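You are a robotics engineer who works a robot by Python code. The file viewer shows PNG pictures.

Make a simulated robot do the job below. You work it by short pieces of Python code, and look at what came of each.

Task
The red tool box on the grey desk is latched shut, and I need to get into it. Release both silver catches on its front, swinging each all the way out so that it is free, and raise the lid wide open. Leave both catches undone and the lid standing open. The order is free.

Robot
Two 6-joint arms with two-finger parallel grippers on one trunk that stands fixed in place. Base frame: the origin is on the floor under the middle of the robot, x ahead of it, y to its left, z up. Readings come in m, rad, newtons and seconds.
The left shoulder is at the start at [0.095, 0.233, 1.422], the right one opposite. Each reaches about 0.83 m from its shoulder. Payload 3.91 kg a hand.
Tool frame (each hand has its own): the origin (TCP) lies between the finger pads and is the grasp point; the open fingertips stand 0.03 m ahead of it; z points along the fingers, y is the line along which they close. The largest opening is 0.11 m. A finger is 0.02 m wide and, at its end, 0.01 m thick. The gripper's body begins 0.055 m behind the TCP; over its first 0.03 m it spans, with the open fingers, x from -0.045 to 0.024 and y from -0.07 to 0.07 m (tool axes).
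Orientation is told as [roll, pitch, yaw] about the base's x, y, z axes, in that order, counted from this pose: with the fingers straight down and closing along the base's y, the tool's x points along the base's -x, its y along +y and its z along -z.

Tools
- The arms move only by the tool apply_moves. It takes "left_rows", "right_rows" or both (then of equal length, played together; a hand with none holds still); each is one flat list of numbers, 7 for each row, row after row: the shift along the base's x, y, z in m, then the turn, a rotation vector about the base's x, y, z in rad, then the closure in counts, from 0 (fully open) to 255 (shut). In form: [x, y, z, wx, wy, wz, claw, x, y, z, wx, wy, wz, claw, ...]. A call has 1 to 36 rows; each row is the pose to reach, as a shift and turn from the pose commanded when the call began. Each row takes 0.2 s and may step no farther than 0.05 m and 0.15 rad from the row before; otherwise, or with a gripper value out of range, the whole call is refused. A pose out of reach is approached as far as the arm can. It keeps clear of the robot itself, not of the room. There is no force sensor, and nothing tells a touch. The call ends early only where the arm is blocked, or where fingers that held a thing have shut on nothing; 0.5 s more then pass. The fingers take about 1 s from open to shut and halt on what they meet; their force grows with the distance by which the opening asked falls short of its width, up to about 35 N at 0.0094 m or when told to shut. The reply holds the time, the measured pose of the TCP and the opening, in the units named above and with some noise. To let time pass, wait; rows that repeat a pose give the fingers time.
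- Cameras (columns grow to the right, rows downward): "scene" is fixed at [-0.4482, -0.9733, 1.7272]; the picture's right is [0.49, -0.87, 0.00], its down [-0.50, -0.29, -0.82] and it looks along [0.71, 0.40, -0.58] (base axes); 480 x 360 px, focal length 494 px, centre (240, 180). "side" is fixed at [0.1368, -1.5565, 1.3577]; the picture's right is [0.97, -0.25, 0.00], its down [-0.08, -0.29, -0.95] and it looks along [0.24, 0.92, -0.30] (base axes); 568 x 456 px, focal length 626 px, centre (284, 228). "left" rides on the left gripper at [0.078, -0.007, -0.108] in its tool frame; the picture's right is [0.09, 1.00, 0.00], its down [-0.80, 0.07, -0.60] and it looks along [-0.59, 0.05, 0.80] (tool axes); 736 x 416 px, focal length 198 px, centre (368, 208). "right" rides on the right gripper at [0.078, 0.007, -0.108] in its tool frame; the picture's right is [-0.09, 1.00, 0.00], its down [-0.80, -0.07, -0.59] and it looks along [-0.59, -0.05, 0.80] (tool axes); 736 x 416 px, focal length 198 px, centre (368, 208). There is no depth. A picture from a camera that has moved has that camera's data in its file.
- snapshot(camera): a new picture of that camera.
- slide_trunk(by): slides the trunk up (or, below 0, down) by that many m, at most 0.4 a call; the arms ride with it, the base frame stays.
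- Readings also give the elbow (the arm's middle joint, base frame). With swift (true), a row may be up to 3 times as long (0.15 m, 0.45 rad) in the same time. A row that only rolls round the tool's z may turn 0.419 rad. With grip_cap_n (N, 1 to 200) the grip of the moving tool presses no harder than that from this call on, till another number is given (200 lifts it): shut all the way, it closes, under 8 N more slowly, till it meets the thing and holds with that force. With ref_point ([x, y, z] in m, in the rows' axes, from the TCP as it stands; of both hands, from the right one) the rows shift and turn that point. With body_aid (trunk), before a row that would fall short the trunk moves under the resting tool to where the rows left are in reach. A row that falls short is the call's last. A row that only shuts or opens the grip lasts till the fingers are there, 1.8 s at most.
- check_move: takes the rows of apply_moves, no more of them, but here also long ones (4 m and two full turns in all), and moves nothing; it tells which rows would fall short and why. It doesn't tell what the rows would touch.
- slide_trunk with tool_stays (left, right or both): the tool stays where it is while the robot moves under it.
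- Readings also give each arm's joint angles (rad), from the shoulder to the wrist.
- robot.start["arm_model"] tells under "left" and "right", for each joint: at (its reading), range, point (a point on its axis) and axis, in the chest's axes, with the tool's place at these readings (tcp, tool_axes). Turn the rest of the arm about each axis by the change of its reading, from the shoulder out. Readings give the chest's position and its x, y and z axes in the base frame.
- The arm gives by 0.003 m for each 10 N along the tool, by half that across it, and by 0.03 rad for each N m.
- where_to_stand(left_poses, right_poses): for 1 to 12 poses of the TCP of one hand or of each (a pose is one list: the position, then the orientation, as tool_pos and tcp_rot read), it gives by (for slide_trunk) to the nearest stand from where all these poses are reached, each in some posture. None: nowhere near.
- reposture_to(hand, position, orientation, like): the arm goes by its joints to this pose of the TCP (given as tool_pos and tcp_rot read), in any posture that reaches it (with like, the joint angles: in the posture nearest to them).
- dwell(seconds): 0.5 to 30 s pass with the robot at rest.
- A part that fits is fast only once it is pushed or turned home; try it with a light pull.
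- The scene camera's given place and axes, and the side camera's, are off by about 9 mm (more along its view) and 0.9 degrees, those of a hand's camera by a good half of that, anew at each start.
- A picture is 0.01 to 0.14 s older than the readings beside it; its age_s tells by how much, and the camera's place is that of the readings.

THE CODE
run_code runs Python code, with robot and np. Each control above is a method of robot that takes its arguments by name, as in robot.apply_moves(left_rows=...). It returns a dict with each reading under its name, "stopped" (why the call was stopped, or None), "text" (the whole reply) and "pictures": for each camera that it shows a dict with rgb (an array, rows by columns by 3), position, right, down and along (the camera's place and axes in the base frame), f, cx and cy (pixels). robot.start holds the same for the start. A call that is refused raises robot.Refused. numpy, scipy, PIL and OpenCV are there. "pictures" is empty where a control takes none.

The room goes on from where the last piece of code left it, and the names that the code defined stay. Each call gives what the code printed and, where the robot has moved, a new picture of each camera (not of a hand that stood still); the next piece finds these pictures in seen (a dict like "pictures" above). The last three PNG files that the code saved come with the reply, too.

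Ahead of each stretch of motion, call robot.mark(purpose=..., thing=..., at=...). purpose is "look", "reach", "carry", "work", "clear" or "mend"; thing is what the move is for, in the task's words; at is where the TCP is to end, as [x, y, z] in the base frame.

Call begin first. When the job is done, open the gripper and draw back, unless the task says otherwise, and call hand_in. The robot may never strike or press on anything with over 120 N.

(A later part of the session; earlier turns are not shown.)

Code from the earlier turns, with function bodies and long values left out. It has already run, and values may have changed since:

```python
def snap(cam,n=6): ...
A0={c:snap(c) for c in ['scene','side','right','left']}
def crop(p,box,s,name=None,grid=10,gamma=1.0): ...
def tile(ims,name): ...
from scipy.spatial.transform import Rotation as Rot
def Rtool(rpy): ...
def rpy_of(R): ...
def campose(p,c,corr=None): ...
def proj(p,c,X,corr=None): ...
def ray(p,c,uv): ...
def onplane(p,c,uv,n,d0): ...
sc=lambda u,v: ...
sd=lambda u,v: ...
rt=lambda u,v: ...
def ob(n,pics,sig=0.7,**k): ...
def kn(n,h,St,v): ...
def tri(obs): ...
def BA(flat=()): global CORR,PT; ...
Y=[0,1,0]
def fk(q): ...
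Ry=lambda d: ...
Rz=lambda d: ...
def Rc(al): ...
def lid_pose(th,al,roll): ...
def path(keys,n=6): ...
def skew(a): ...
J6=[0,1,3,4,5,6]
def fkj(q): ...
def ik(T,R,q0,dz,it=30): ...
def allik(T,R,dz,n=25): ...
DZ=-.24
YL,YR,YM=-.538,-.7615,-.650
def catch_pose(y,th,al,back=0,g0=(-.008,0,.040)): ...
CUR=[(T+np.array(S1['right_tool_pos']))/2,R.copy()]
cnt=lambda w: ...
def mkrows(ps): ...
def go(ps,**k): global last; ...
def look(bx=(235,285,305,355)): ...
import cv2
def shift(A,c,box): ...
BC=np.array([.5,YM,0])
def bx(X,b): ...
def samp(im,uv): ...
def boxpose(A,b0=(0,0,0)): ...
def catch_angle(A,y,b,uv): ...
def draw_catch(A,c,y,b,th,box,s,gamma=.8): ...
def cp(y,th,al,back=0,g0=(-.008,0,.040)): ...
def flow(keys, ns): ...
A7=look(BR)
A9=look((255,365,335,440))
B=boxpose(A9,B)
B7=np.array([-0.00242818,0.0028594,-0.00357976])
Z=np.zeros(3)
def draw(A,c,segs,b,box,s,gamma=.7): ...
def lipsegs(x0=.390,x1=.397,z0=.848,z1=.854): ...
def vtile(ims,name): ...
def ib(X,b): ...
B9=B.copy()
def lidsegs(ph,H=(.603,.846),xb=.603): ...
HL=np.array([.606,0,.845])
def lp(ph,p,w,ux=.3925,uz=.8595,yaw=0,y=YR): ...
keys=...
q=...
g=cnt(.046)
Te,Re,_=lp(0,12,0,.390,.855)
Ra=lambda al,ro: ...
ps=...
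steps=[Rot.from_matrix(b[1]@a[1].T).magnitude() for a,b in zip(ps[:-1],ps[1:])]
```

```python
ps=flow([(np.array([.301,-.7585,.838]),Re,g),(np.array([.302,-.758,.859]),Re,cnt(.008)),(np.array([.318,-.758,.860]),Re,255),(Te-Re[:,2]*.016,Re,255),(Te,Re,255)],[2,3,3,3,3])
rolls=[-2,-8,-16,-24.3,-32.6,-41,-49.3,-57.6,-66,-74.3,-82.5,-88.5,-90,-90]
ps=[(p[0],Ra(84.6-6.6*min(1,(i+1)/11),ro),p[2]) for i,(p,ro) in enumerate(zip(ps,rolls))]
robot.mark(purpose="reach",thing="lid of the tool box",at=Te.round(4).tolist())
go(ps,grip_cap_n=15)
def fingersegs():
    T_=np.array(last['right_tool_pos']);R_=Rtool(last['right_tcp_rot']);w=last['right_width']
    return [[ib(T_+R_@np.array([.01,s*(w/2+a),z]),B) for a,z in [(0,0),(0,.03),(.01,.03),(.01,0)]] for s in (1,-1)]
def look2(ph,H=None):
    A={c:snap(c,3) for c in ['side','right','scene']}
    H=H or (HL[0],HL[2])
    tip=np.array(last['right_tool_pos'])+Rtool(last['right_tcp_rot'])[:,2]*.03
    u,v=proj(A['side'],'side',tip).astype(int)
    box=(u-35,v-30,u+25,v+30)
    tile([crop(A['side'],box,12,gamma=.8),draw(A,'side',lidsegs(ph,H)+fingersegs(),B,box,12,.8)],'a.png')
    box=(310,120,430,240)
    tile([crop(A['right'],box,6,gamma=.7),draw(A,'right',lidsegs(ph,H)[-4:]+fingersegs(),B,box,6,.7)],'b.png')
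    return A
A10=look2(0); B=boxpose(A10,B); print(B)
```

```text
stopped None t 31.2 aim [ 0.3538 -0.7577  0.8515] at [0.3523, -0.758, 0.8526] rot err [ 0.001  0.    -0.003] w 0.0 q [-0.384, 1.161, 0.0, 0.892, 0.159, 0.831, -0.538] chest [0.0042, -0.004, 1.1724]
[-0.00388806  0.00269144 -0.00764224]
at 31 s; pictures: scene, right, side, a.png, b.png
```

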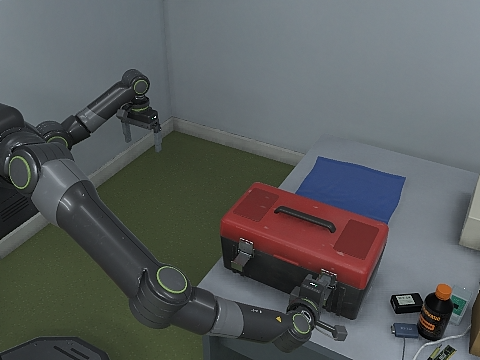

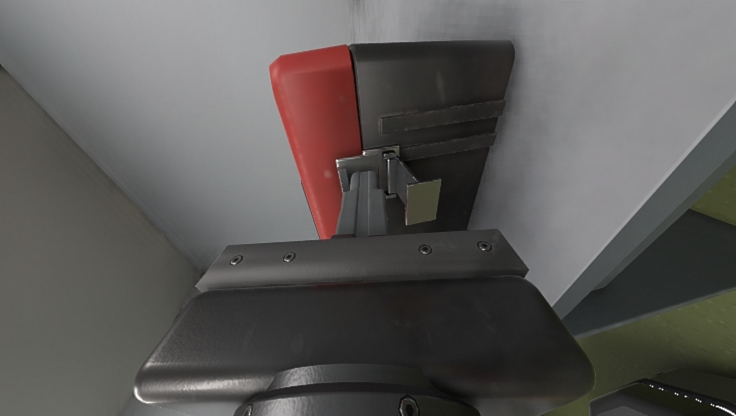

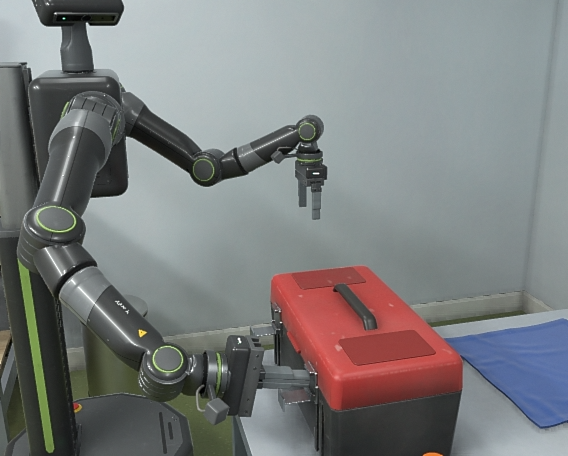

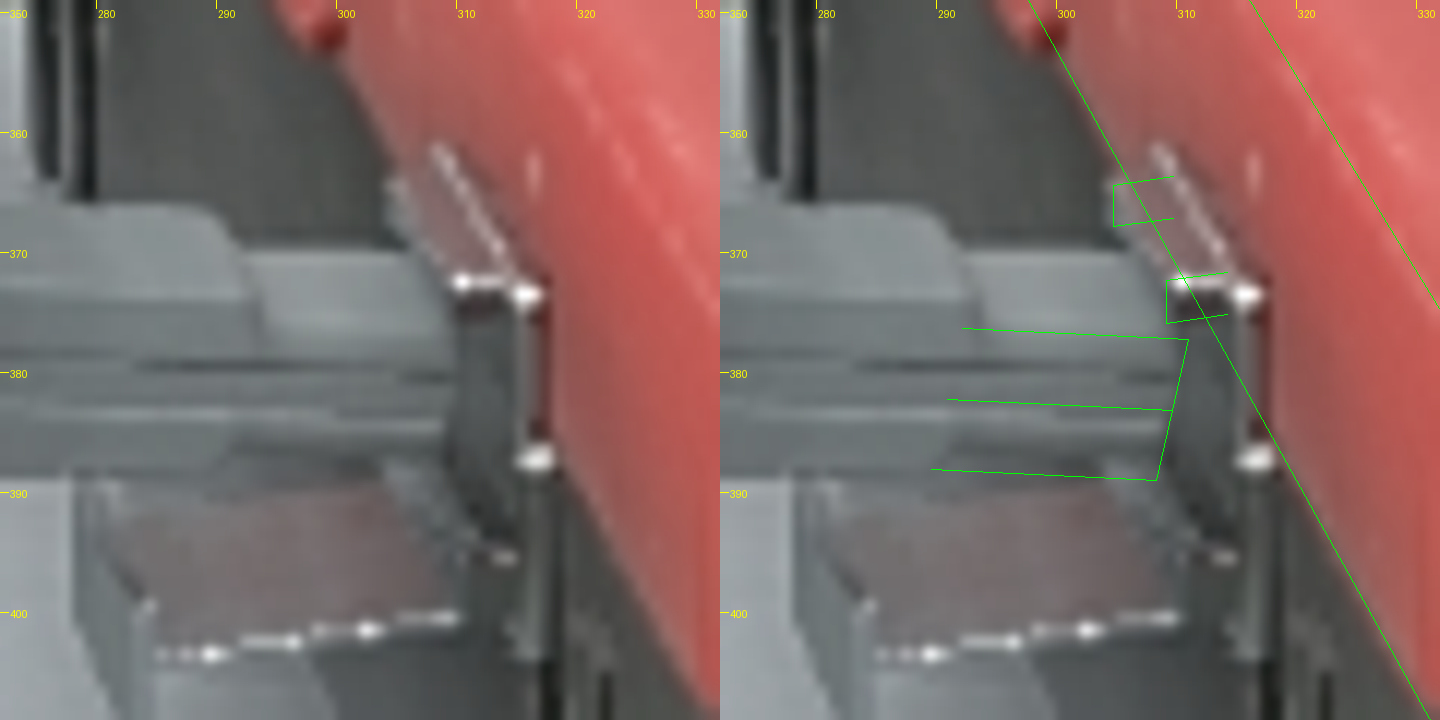

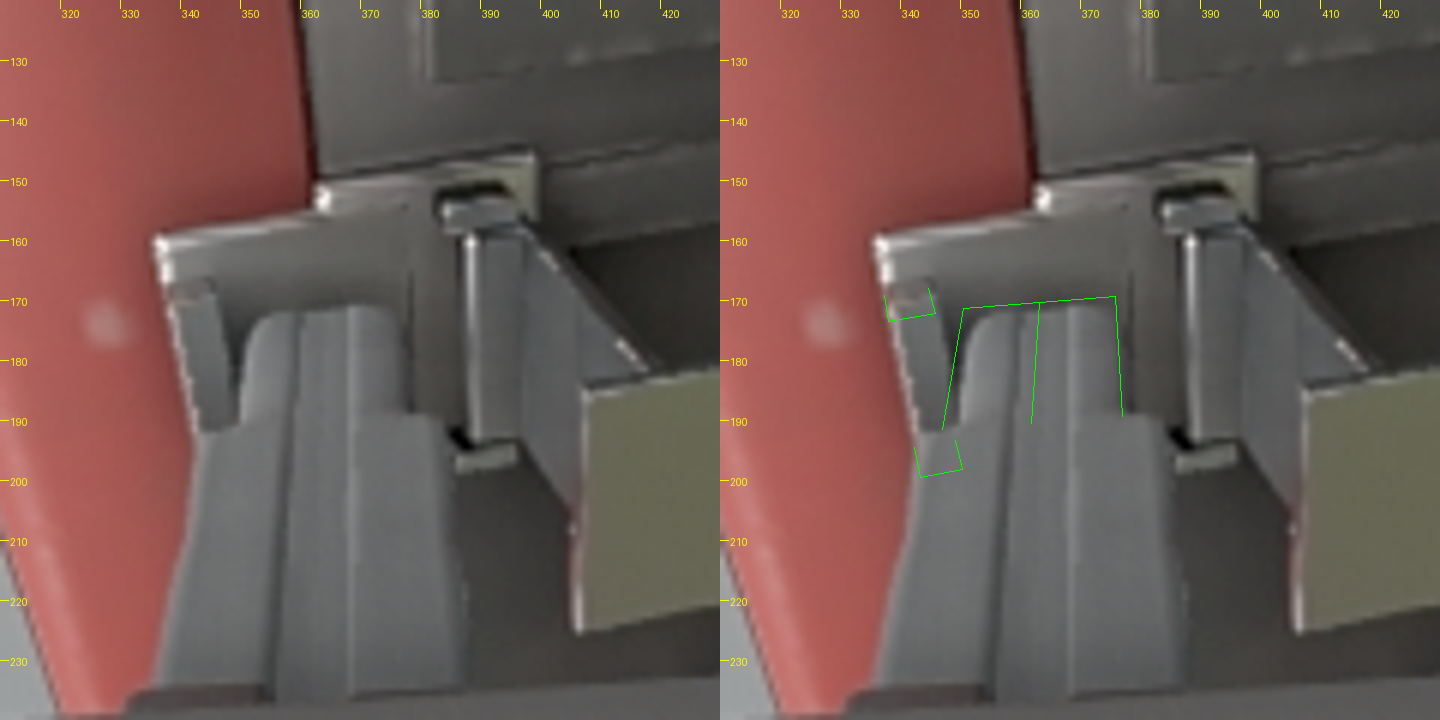

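```python
ps=[lp(0,12,0,.3945,.8545),lp(0,12,0,.3970,.856)]+[lp(ph,12,0,.3975) for ph in (1,2.5,4.5,7)]
robot.mark(purpose="work",thing="lid of the tool box",at=ps[-1][0].round(4).tolist())
go(ps)
A11=look2(7)
draw(A11,'side',lidsegs(7,(HL[0],HL[2])),B,(250,230,480,456),4,.9).save('c.png')
```

```text
stopped None t 32.7 aim [ 0.3647 -0.7578  0.8813] at [0.3646, -0.7579, 0.8809] rot err [ 0.001  0.002 -0.004] w 0.0 q [-0.44, 1.234, 0.0, 0.983, 0.248, 0.77, -0.543] chest [0.0028, -0.006, 1.1736]
at 33 s; pictures: scene, right, side, a.png, b.png, c.png
```

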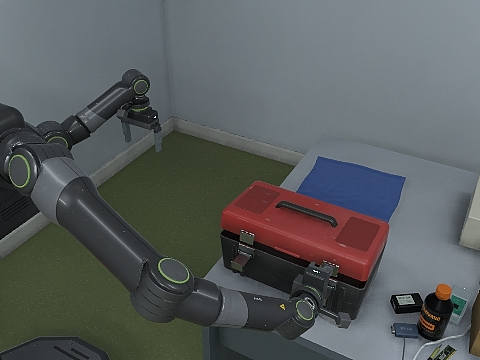

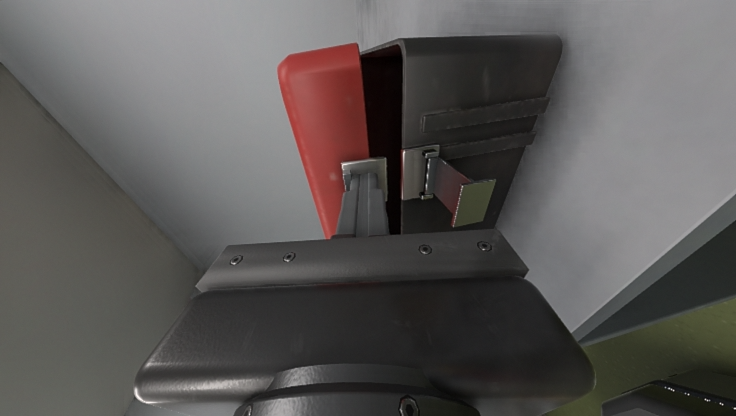

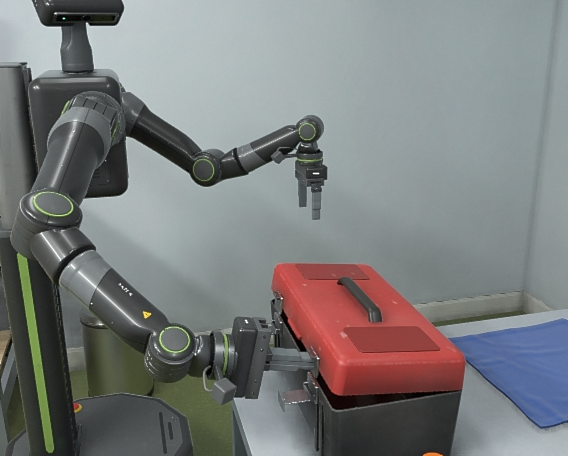

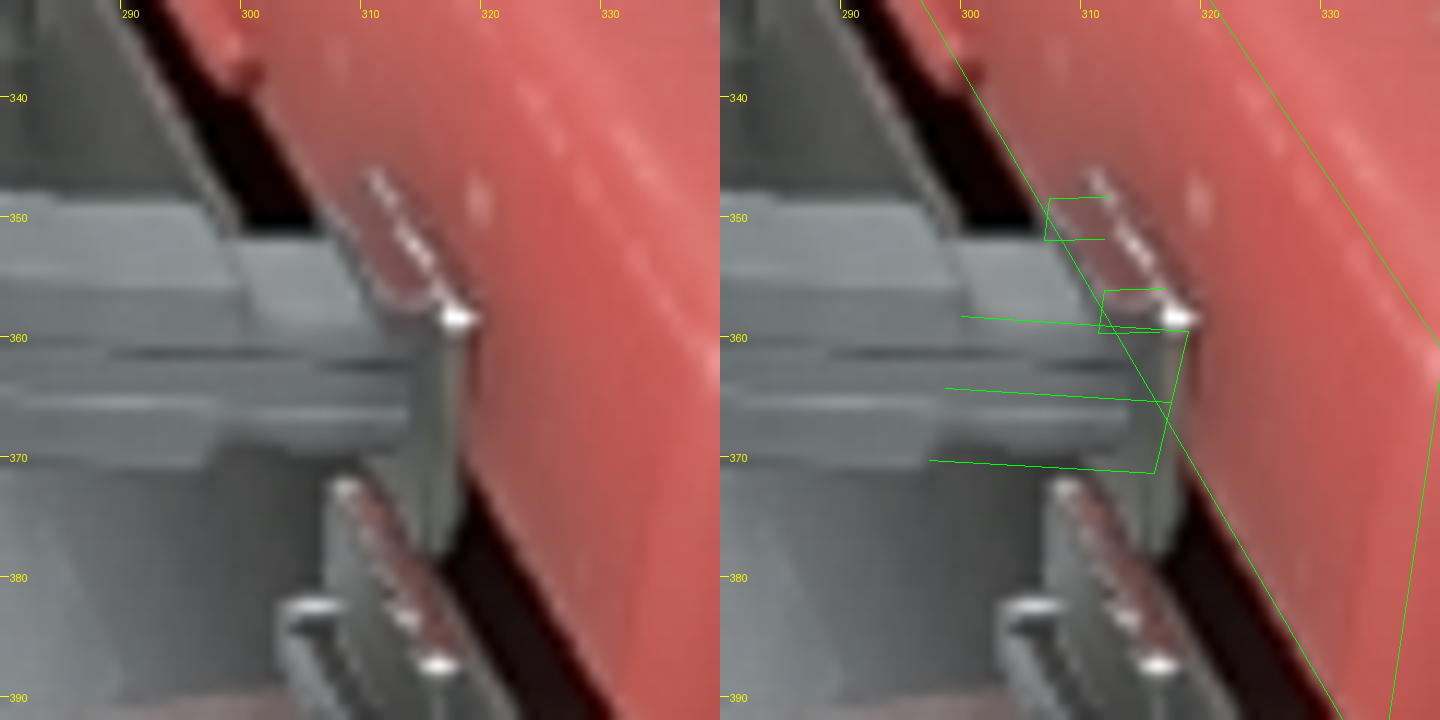

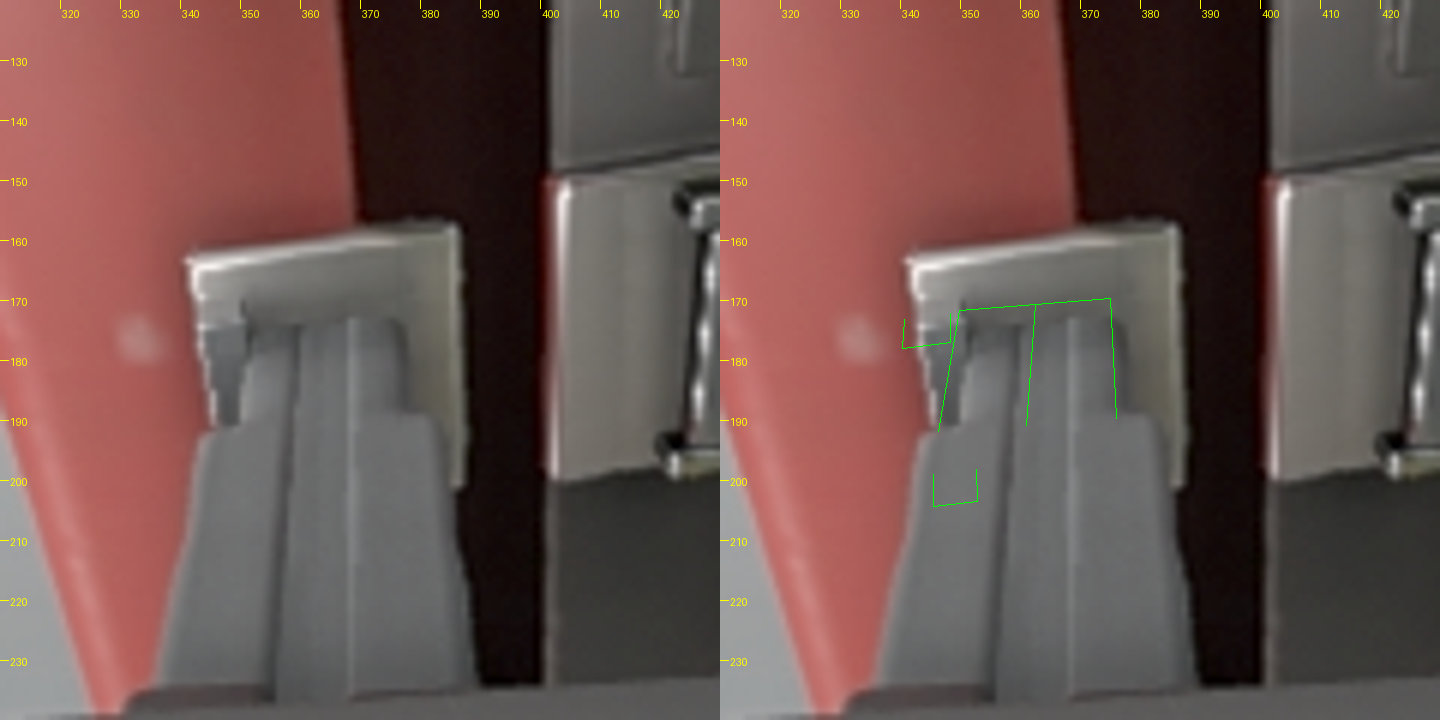

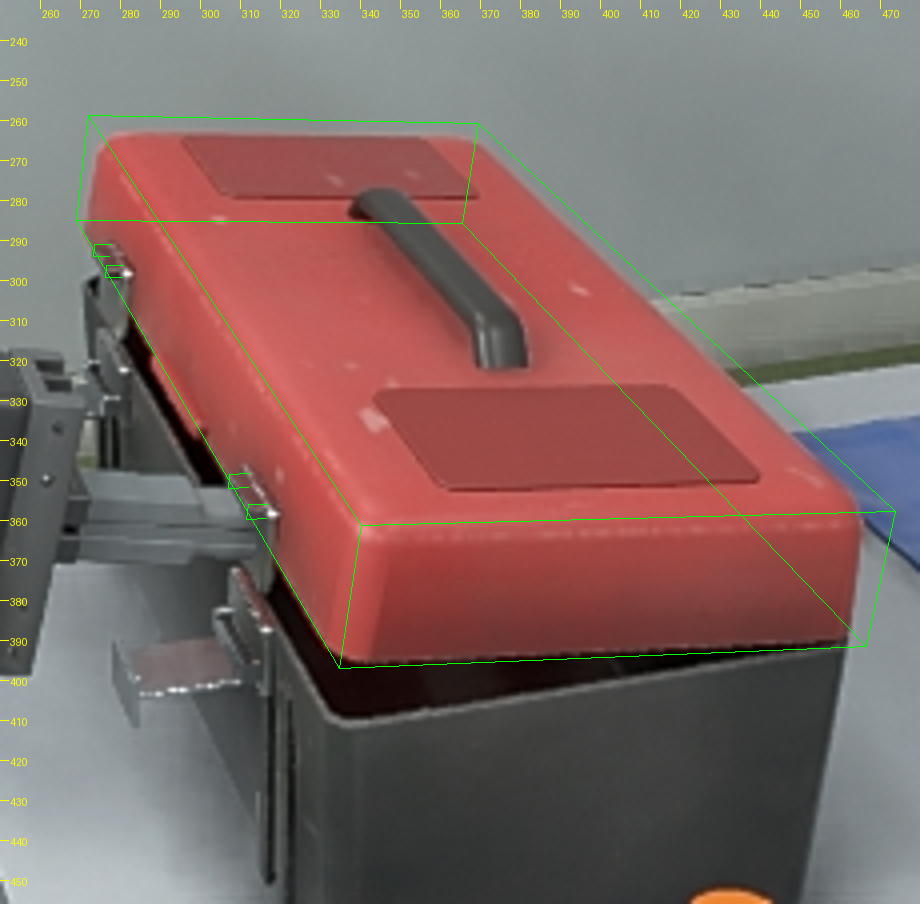

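```python
def lq(ph,p,w,d=0,**k): return lp(ph,p,w,.3975+d-.009*max(0,np.sin(np.radians(ph-p))),**k)
ps=[lq(ph,p,w) for ph,p,w in [(11.5,12,.013),(16,12,.02),(20.5,12,.026),(25,12,.026),(29,11,.026),(33,10,.026)]]
robot.mark(purpose="work",thing="lid of the tool box",at=ps[-1][0].round(4).tolist())
go(ps)
A12=look2(33)
draw(A12,'side',lidsegs(33,(HL[0],HL[2])),B,(250,200,510,456),4,.9).save('c.png')
```

```text
stopped None t 34.3 aim [ 0.3978 -0.7581  0.9552] at [0.3978, -0.7581, 0.9546] rot err [ 0.002  0.    -0.   ] w 0.0257 q [-0.522, 1.412, 0.0, 1.105, 0.489, 0.705, -0.583] chest [0.0027, -0.0055, 1.1737]
at 34 s; pictures: scene, right, side, a.png, b.png, c.png
```

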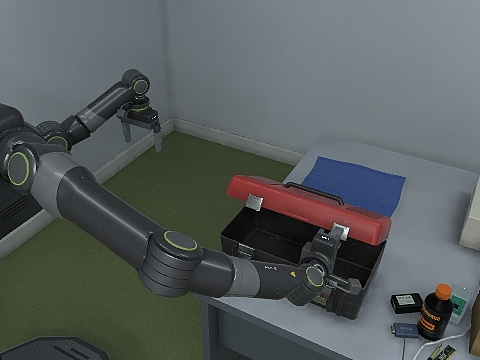

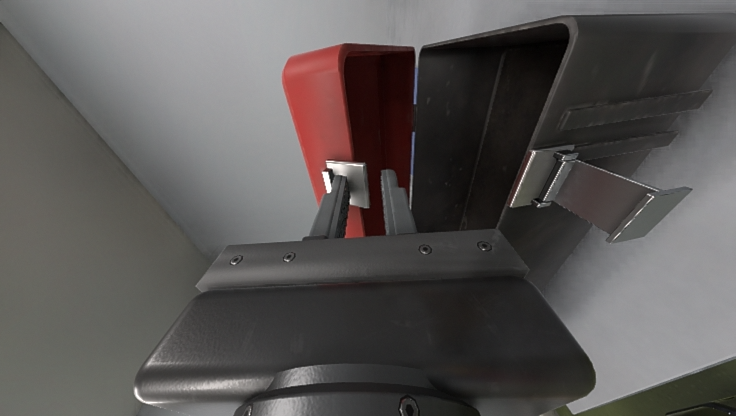

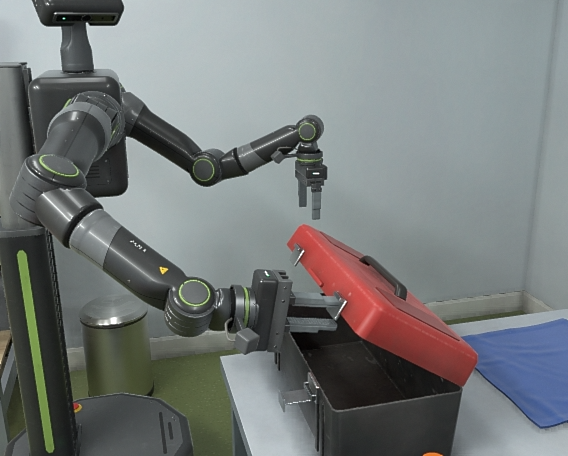

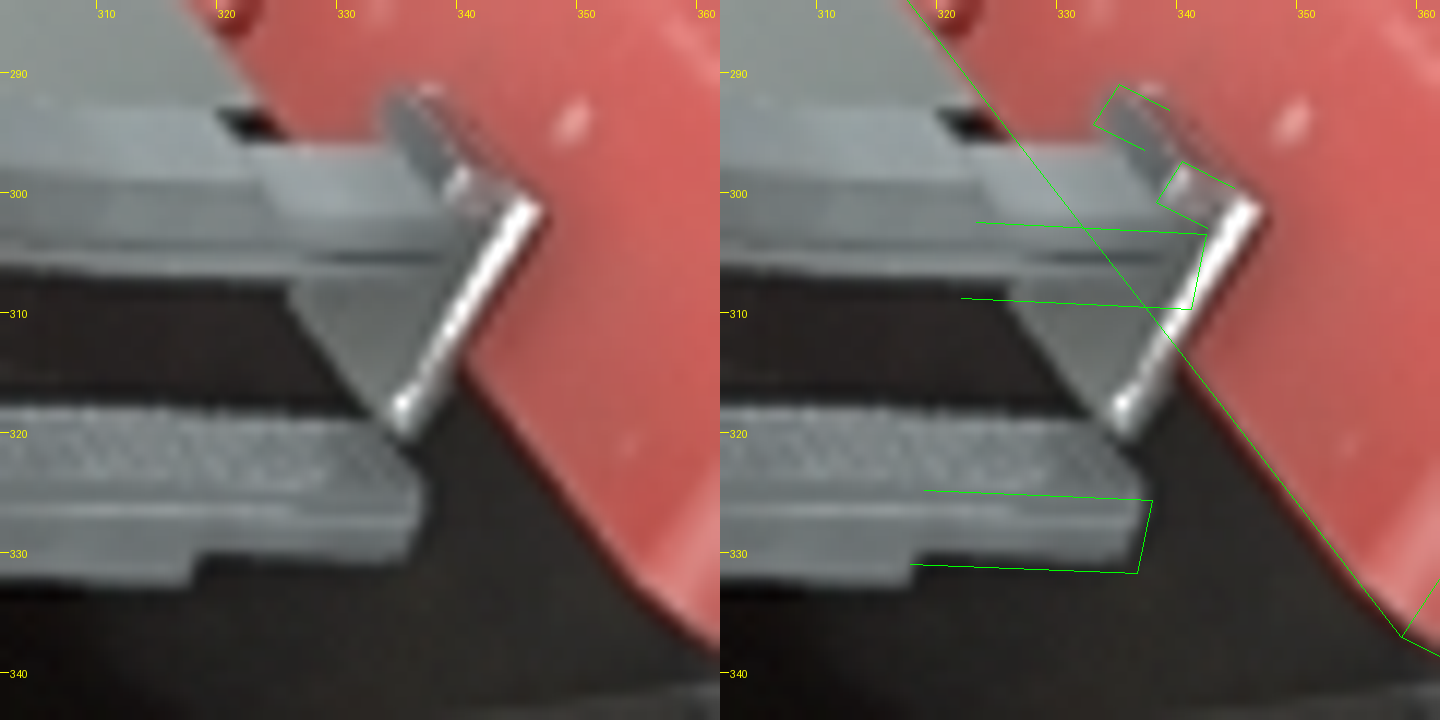

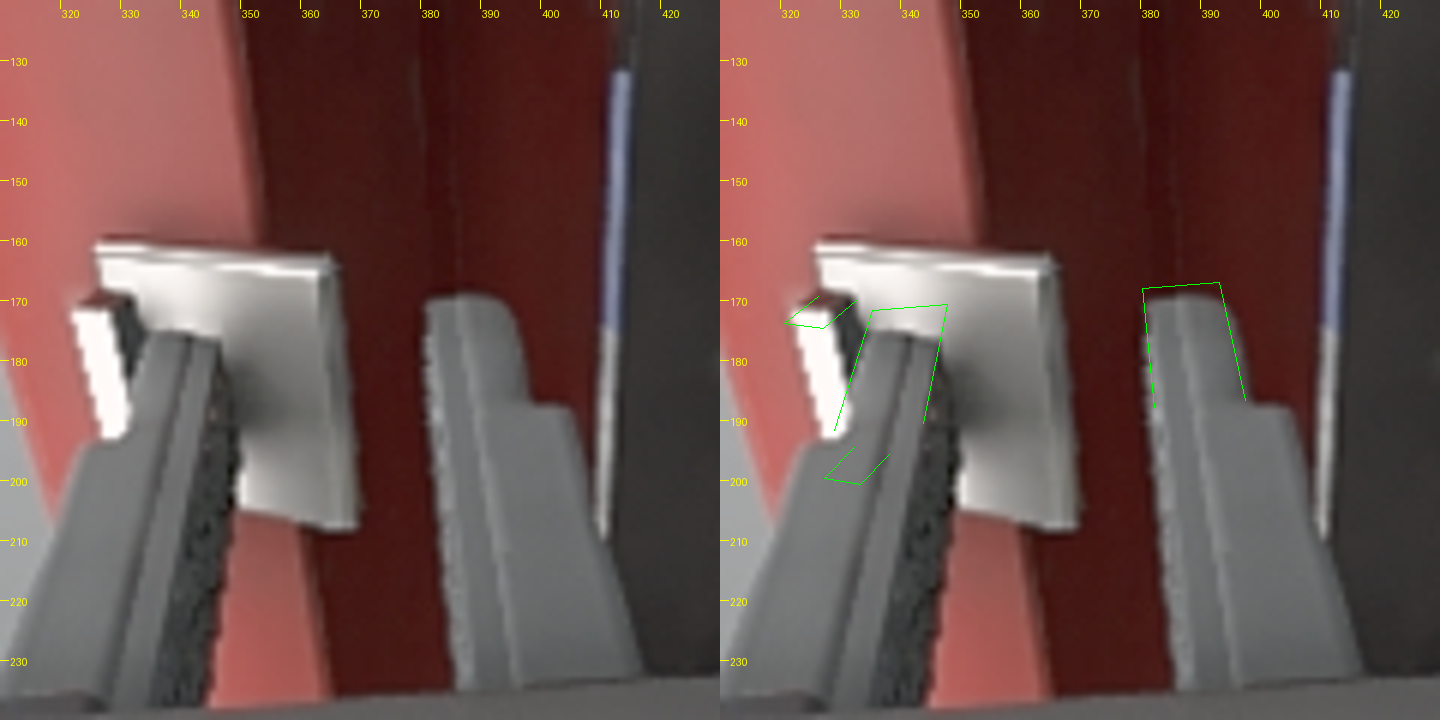

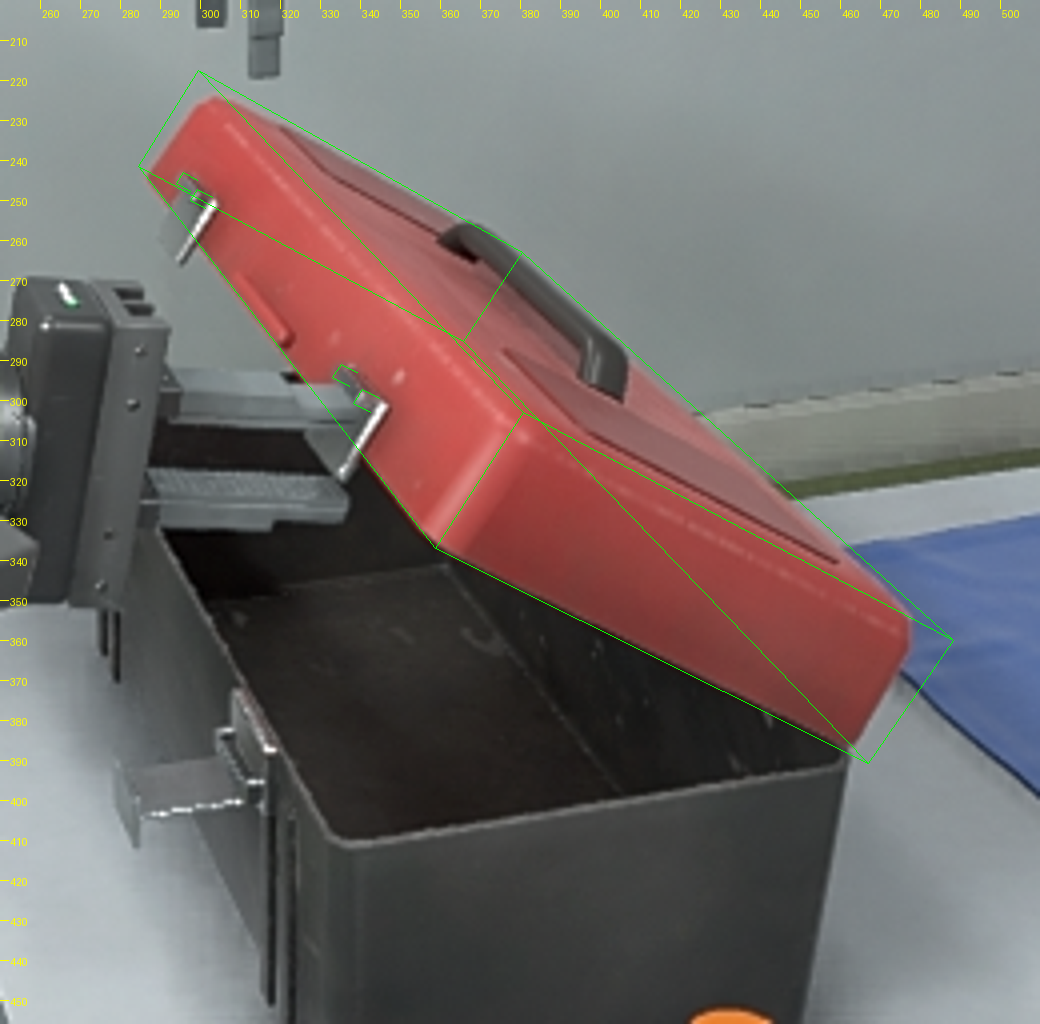

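```python
ps=[lq(ph,p,w,yaw=yw) for ph,p,w,yw in [(37,8,.026,0),(42,5,.026,-1),(47,1.5,.024,-2.5),(52,-2.5,.022,-4),(56.5,-6.5,.020,-5.5),(60,-10,.018,-6)]]
robot.mark(purpose="work",thing="lid of the tool box",at=ps[-1][0].round(4).tolist())
go(ps)
A13=look2(60)
draw(A13,'side',lidsegs(60,(HL[0],HL[2])),B,(250,180,530,456),4,.9).save('c.png')
```

```text
stopped None t 36.0 aim [ 0.4793 -0.7559  1.0162] at [0.4808, -0.7559, 1.0161] rot err [ 0.002 -0.001 -0.001] w 0.0178 q [-0.183, 1.283, 0.0, 1.072, 0.639, 0.635, -0.831] chest [0.0032, -0.0039, 1.1721]
at 36 s; pictures: scene, right, side, a.png, b.png, c.png
```

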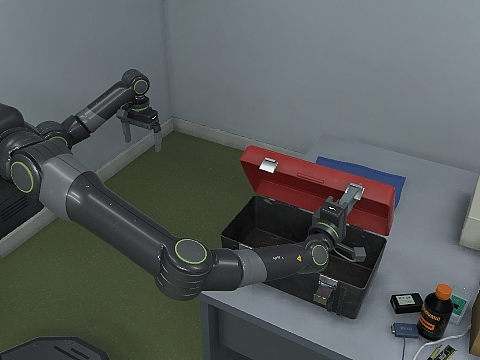

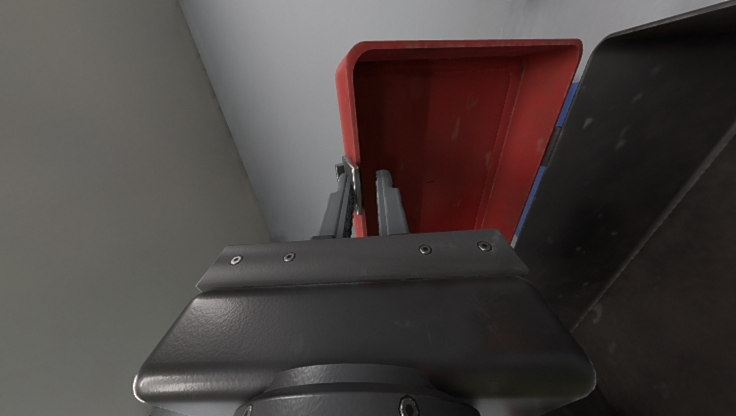

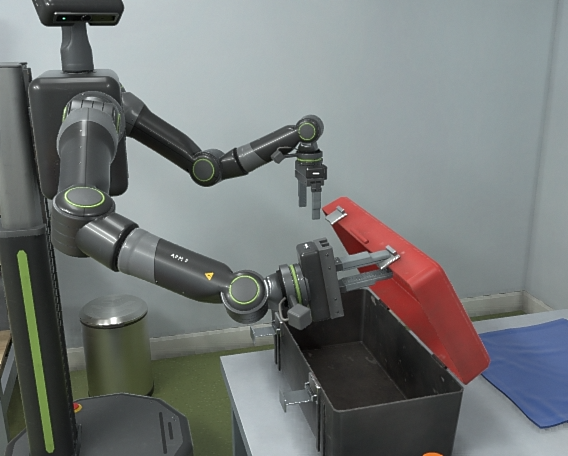

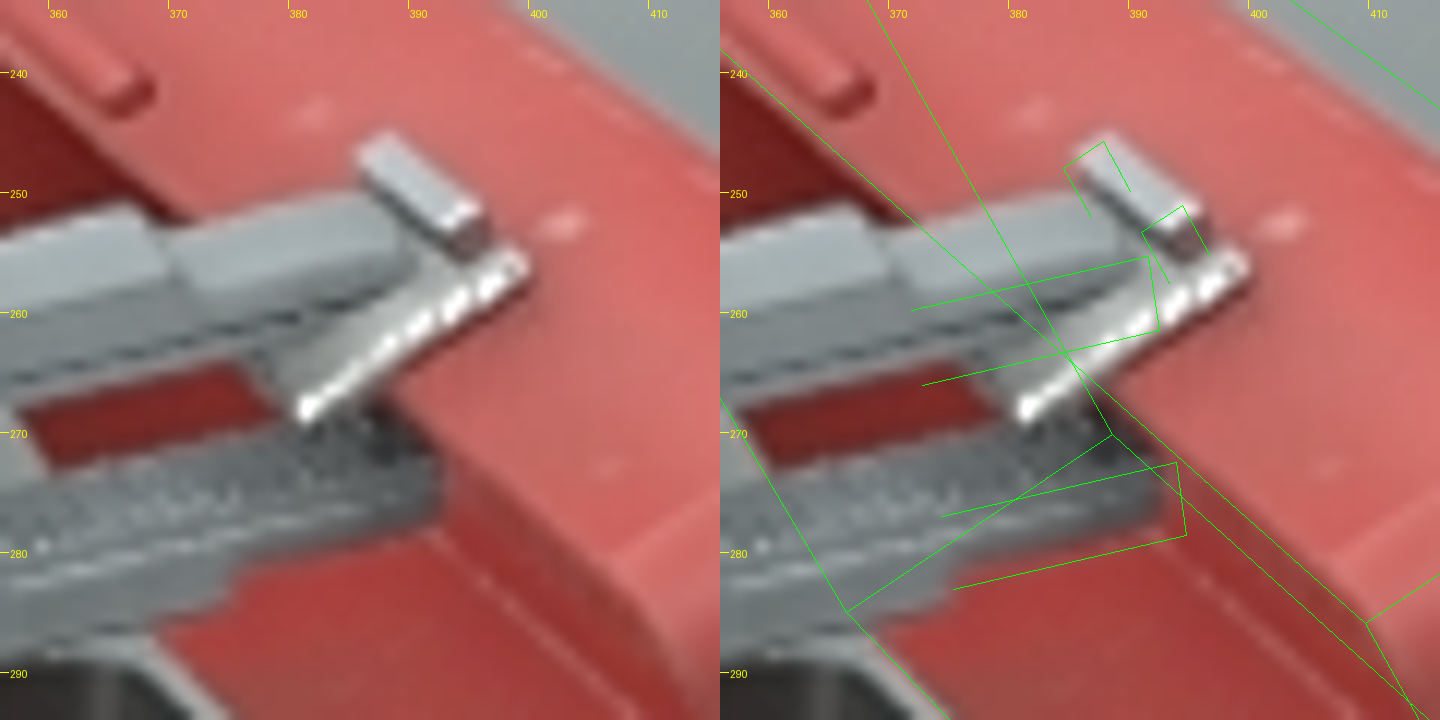

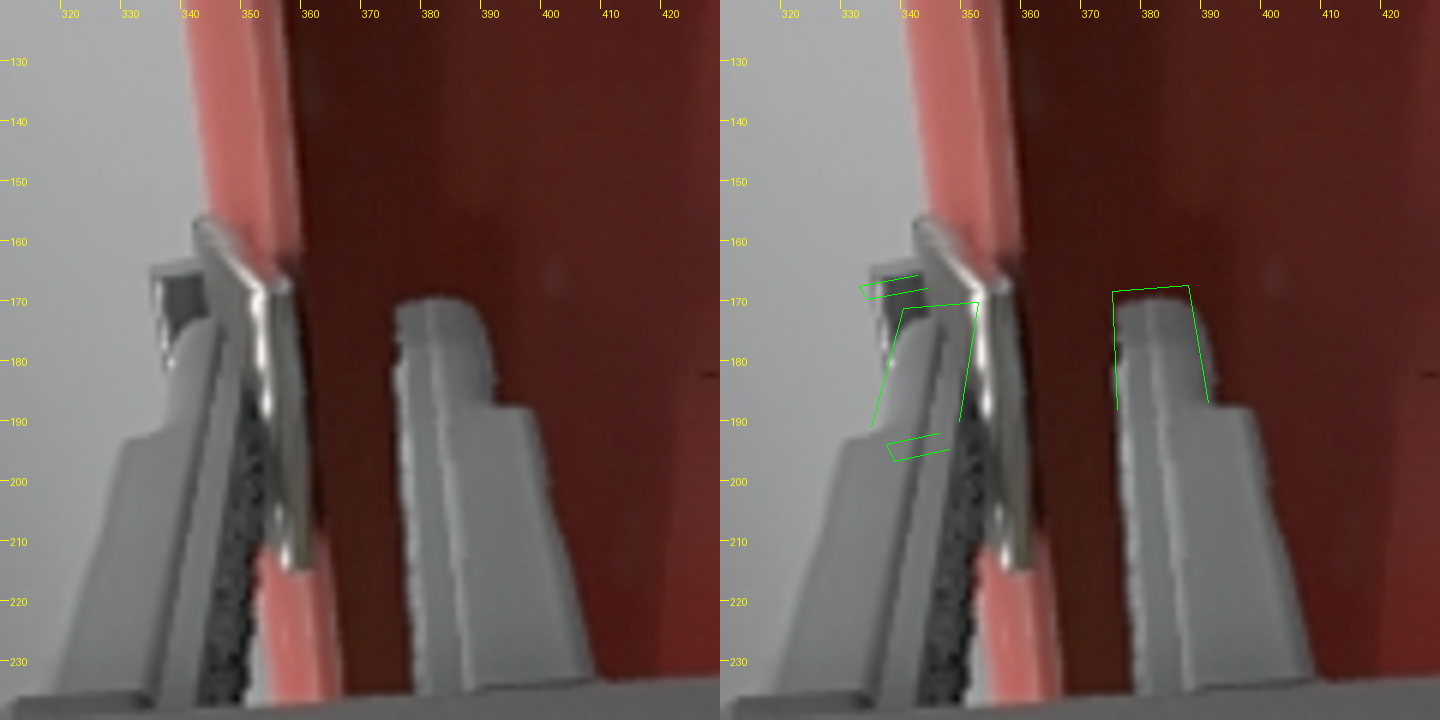

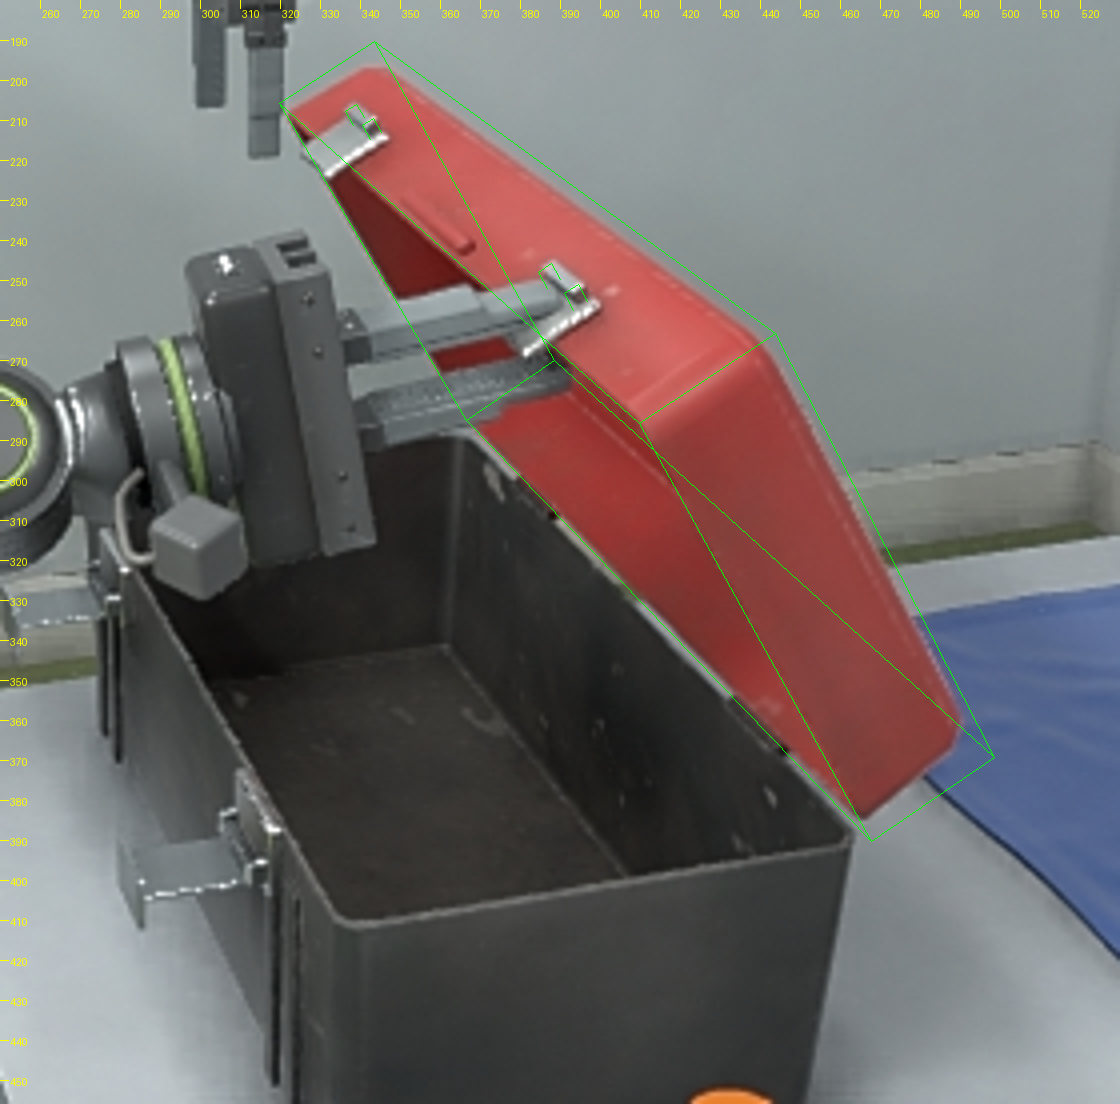

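```python
def lidframe(X,ph): return HL+Ry(-ph)@(ib(X,B)-HL)
Tq,Rq,_=lq(60,-10,.0075,yaw=-6)
G0=lidframe(Tq+Rq[:,2]*.0245,60); print(G0, lidframe(CUR[0]+CUR[1][:,2]*.0245,60))
ps=[(CUR[0]+(Tq-CUR[0])*s,Rq,255) for s in (.15,.35,.65,1)]+[(Tq,Rq,255)]
go(ps,grip_cap_n=7)
A14=look2(60)
```

```text
[ 0.40009073 -0.76118341  0.84964328] [ 0.40502161 -0.7612787   0.84784335]
stopped None t 38.7 aim [ 0.4784 -0.7558  1.0214] at [0.4777, -0.756, 1.0227] rot err [ 0.01  -0.001  0.004] w 0.0065 q [-0.199, 1.302, 0.0, 1.084, 0.661, 0.635, -0.826] chest [0.0035, -0.0044, 1.172]
at 39 s; pictures: scene, right, side, a.png, b.png
```

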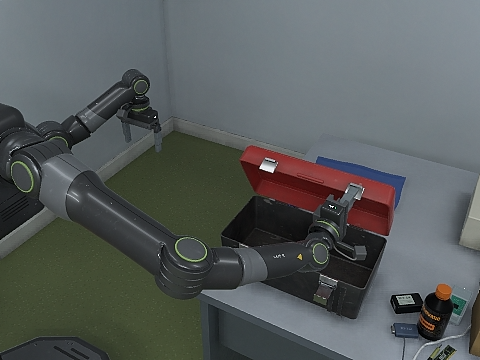

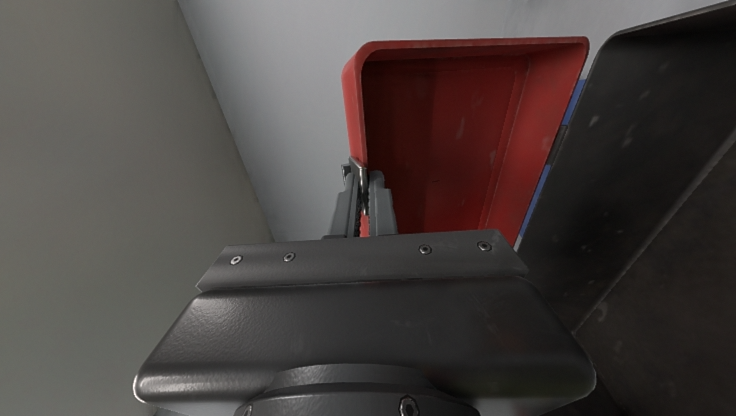

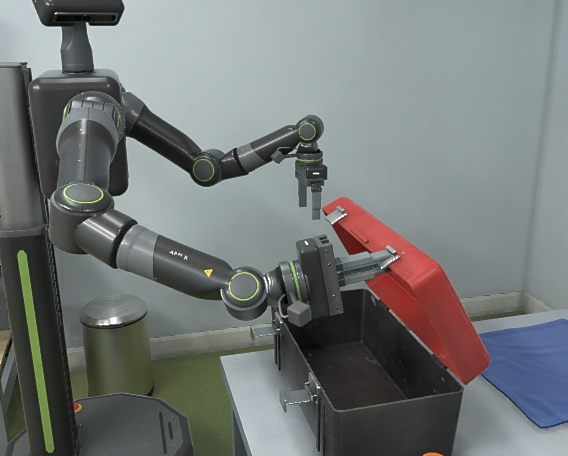

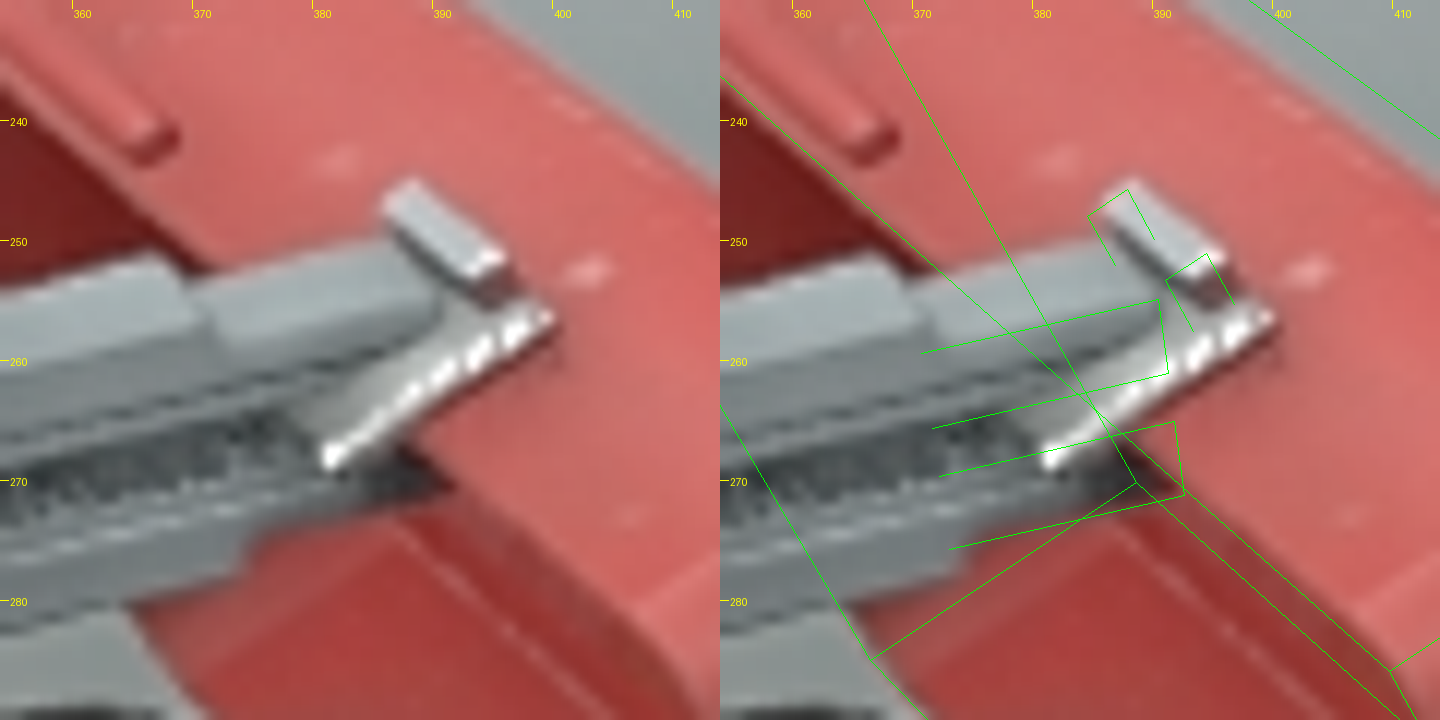

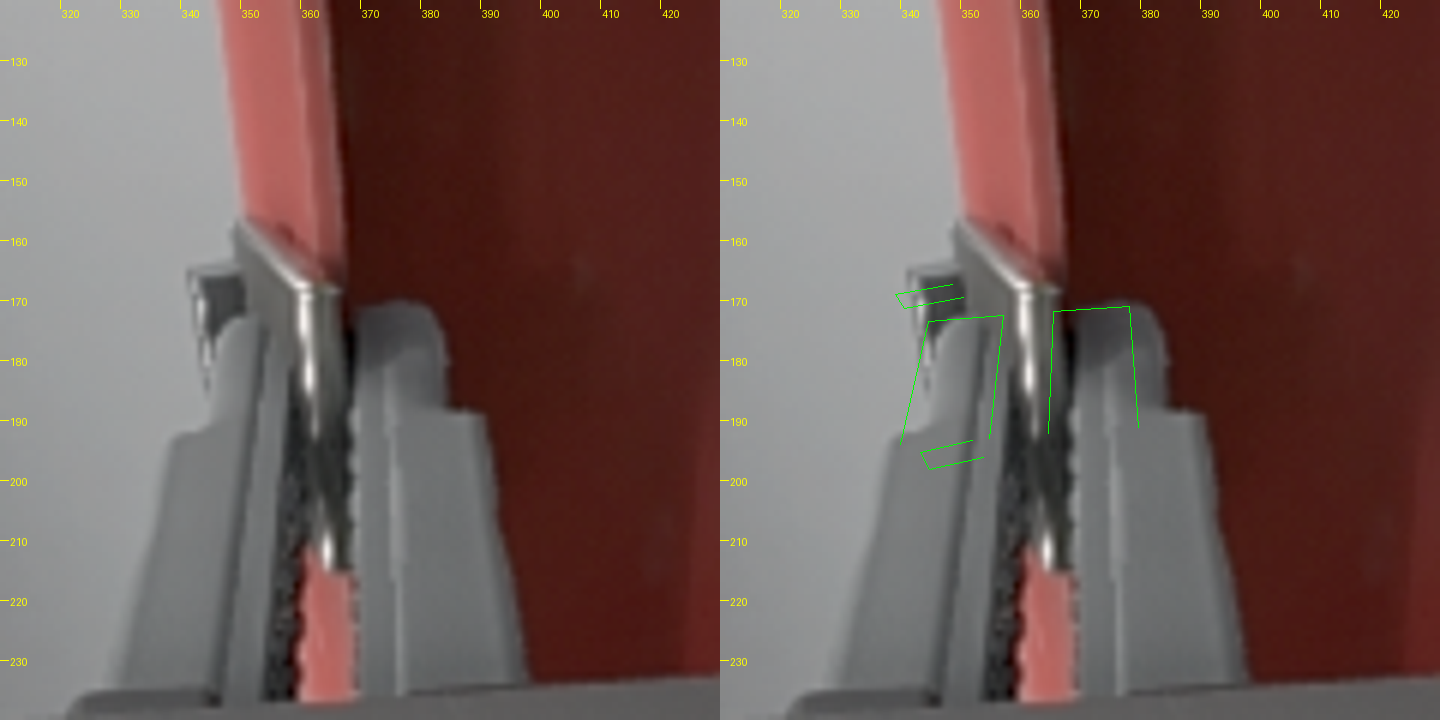

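```python
def lg(ph,p,yaw=-6,gx=.3997,gz=.8497,grip=255):
    G=bx(HL+Ry(ph)@(np.array([gx,G0[1],gz])-HL),B)
    R=Rz(np.degrees(B[2])+yaw)@Rc(90-p)@Rz(-90)
    return G-R[:,2]*.0245,R,grip
ps=[lg(ph,p) for ph,p in [(63,-9),(68,-7),(73,-4.5),(78,-2),(83,1),(87,3),(90,5)]]
print(robot.check_move(right_rows=mkrows(ps+[lg(95,8),lg(100,12,-8),lg(105,15,-10),lg(110,18,-12)]))['text'])
robot.mark(purpose="work",thing="lid of the tool box",at=ps[-1][0].round(4).tolist())
go(ps)
def shift2(Aa,Ab,c,box):
    a,b=[cv2.cvtColor(A[c]['rgb'],cv2.COLOR_RGB2GRAY)[box[1]:box[3],box[0]:box[2]].astype(np.float32) for A in (Aa,Ab)]
    try:
        cc,W=cv2.findTransformECC(a,b,np.eye(2,3,dtype=np.float32),cv2.MOTION_TRANSLATION); return W[:,2].round(2),round(cc,3)
    except Exception: return None
def look3(ph):
    A=look2(ph)
    draw(A,'side',lidsegs(ph,(HL[0],HL[2])),B,(240,170,568,456),4,.9).save('c.png')
    print('box front shift px',shift2(A12,A,'side',(270,375,345,425)))
    return A
A15=look3(90)
```

```text
every row is in reach
stopped None t 40.7 aim [ 0.5817 -0.7566  1.0534] at [0.5816, -0.7566, 1.0539] rot err [-0.002  0.003  0.002] w 0.0041 q [0.253, 1.26, 0.0, 0.927, -0.627, 0.45, 0.222] chest [0.0052, -0.0041, 1.173]
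box front shift px (array([ 1.1 , -0.01], dtype=float32), 0.985)
at 41 s; pictures: scene, right, side, a.png, b.png, c.png
```

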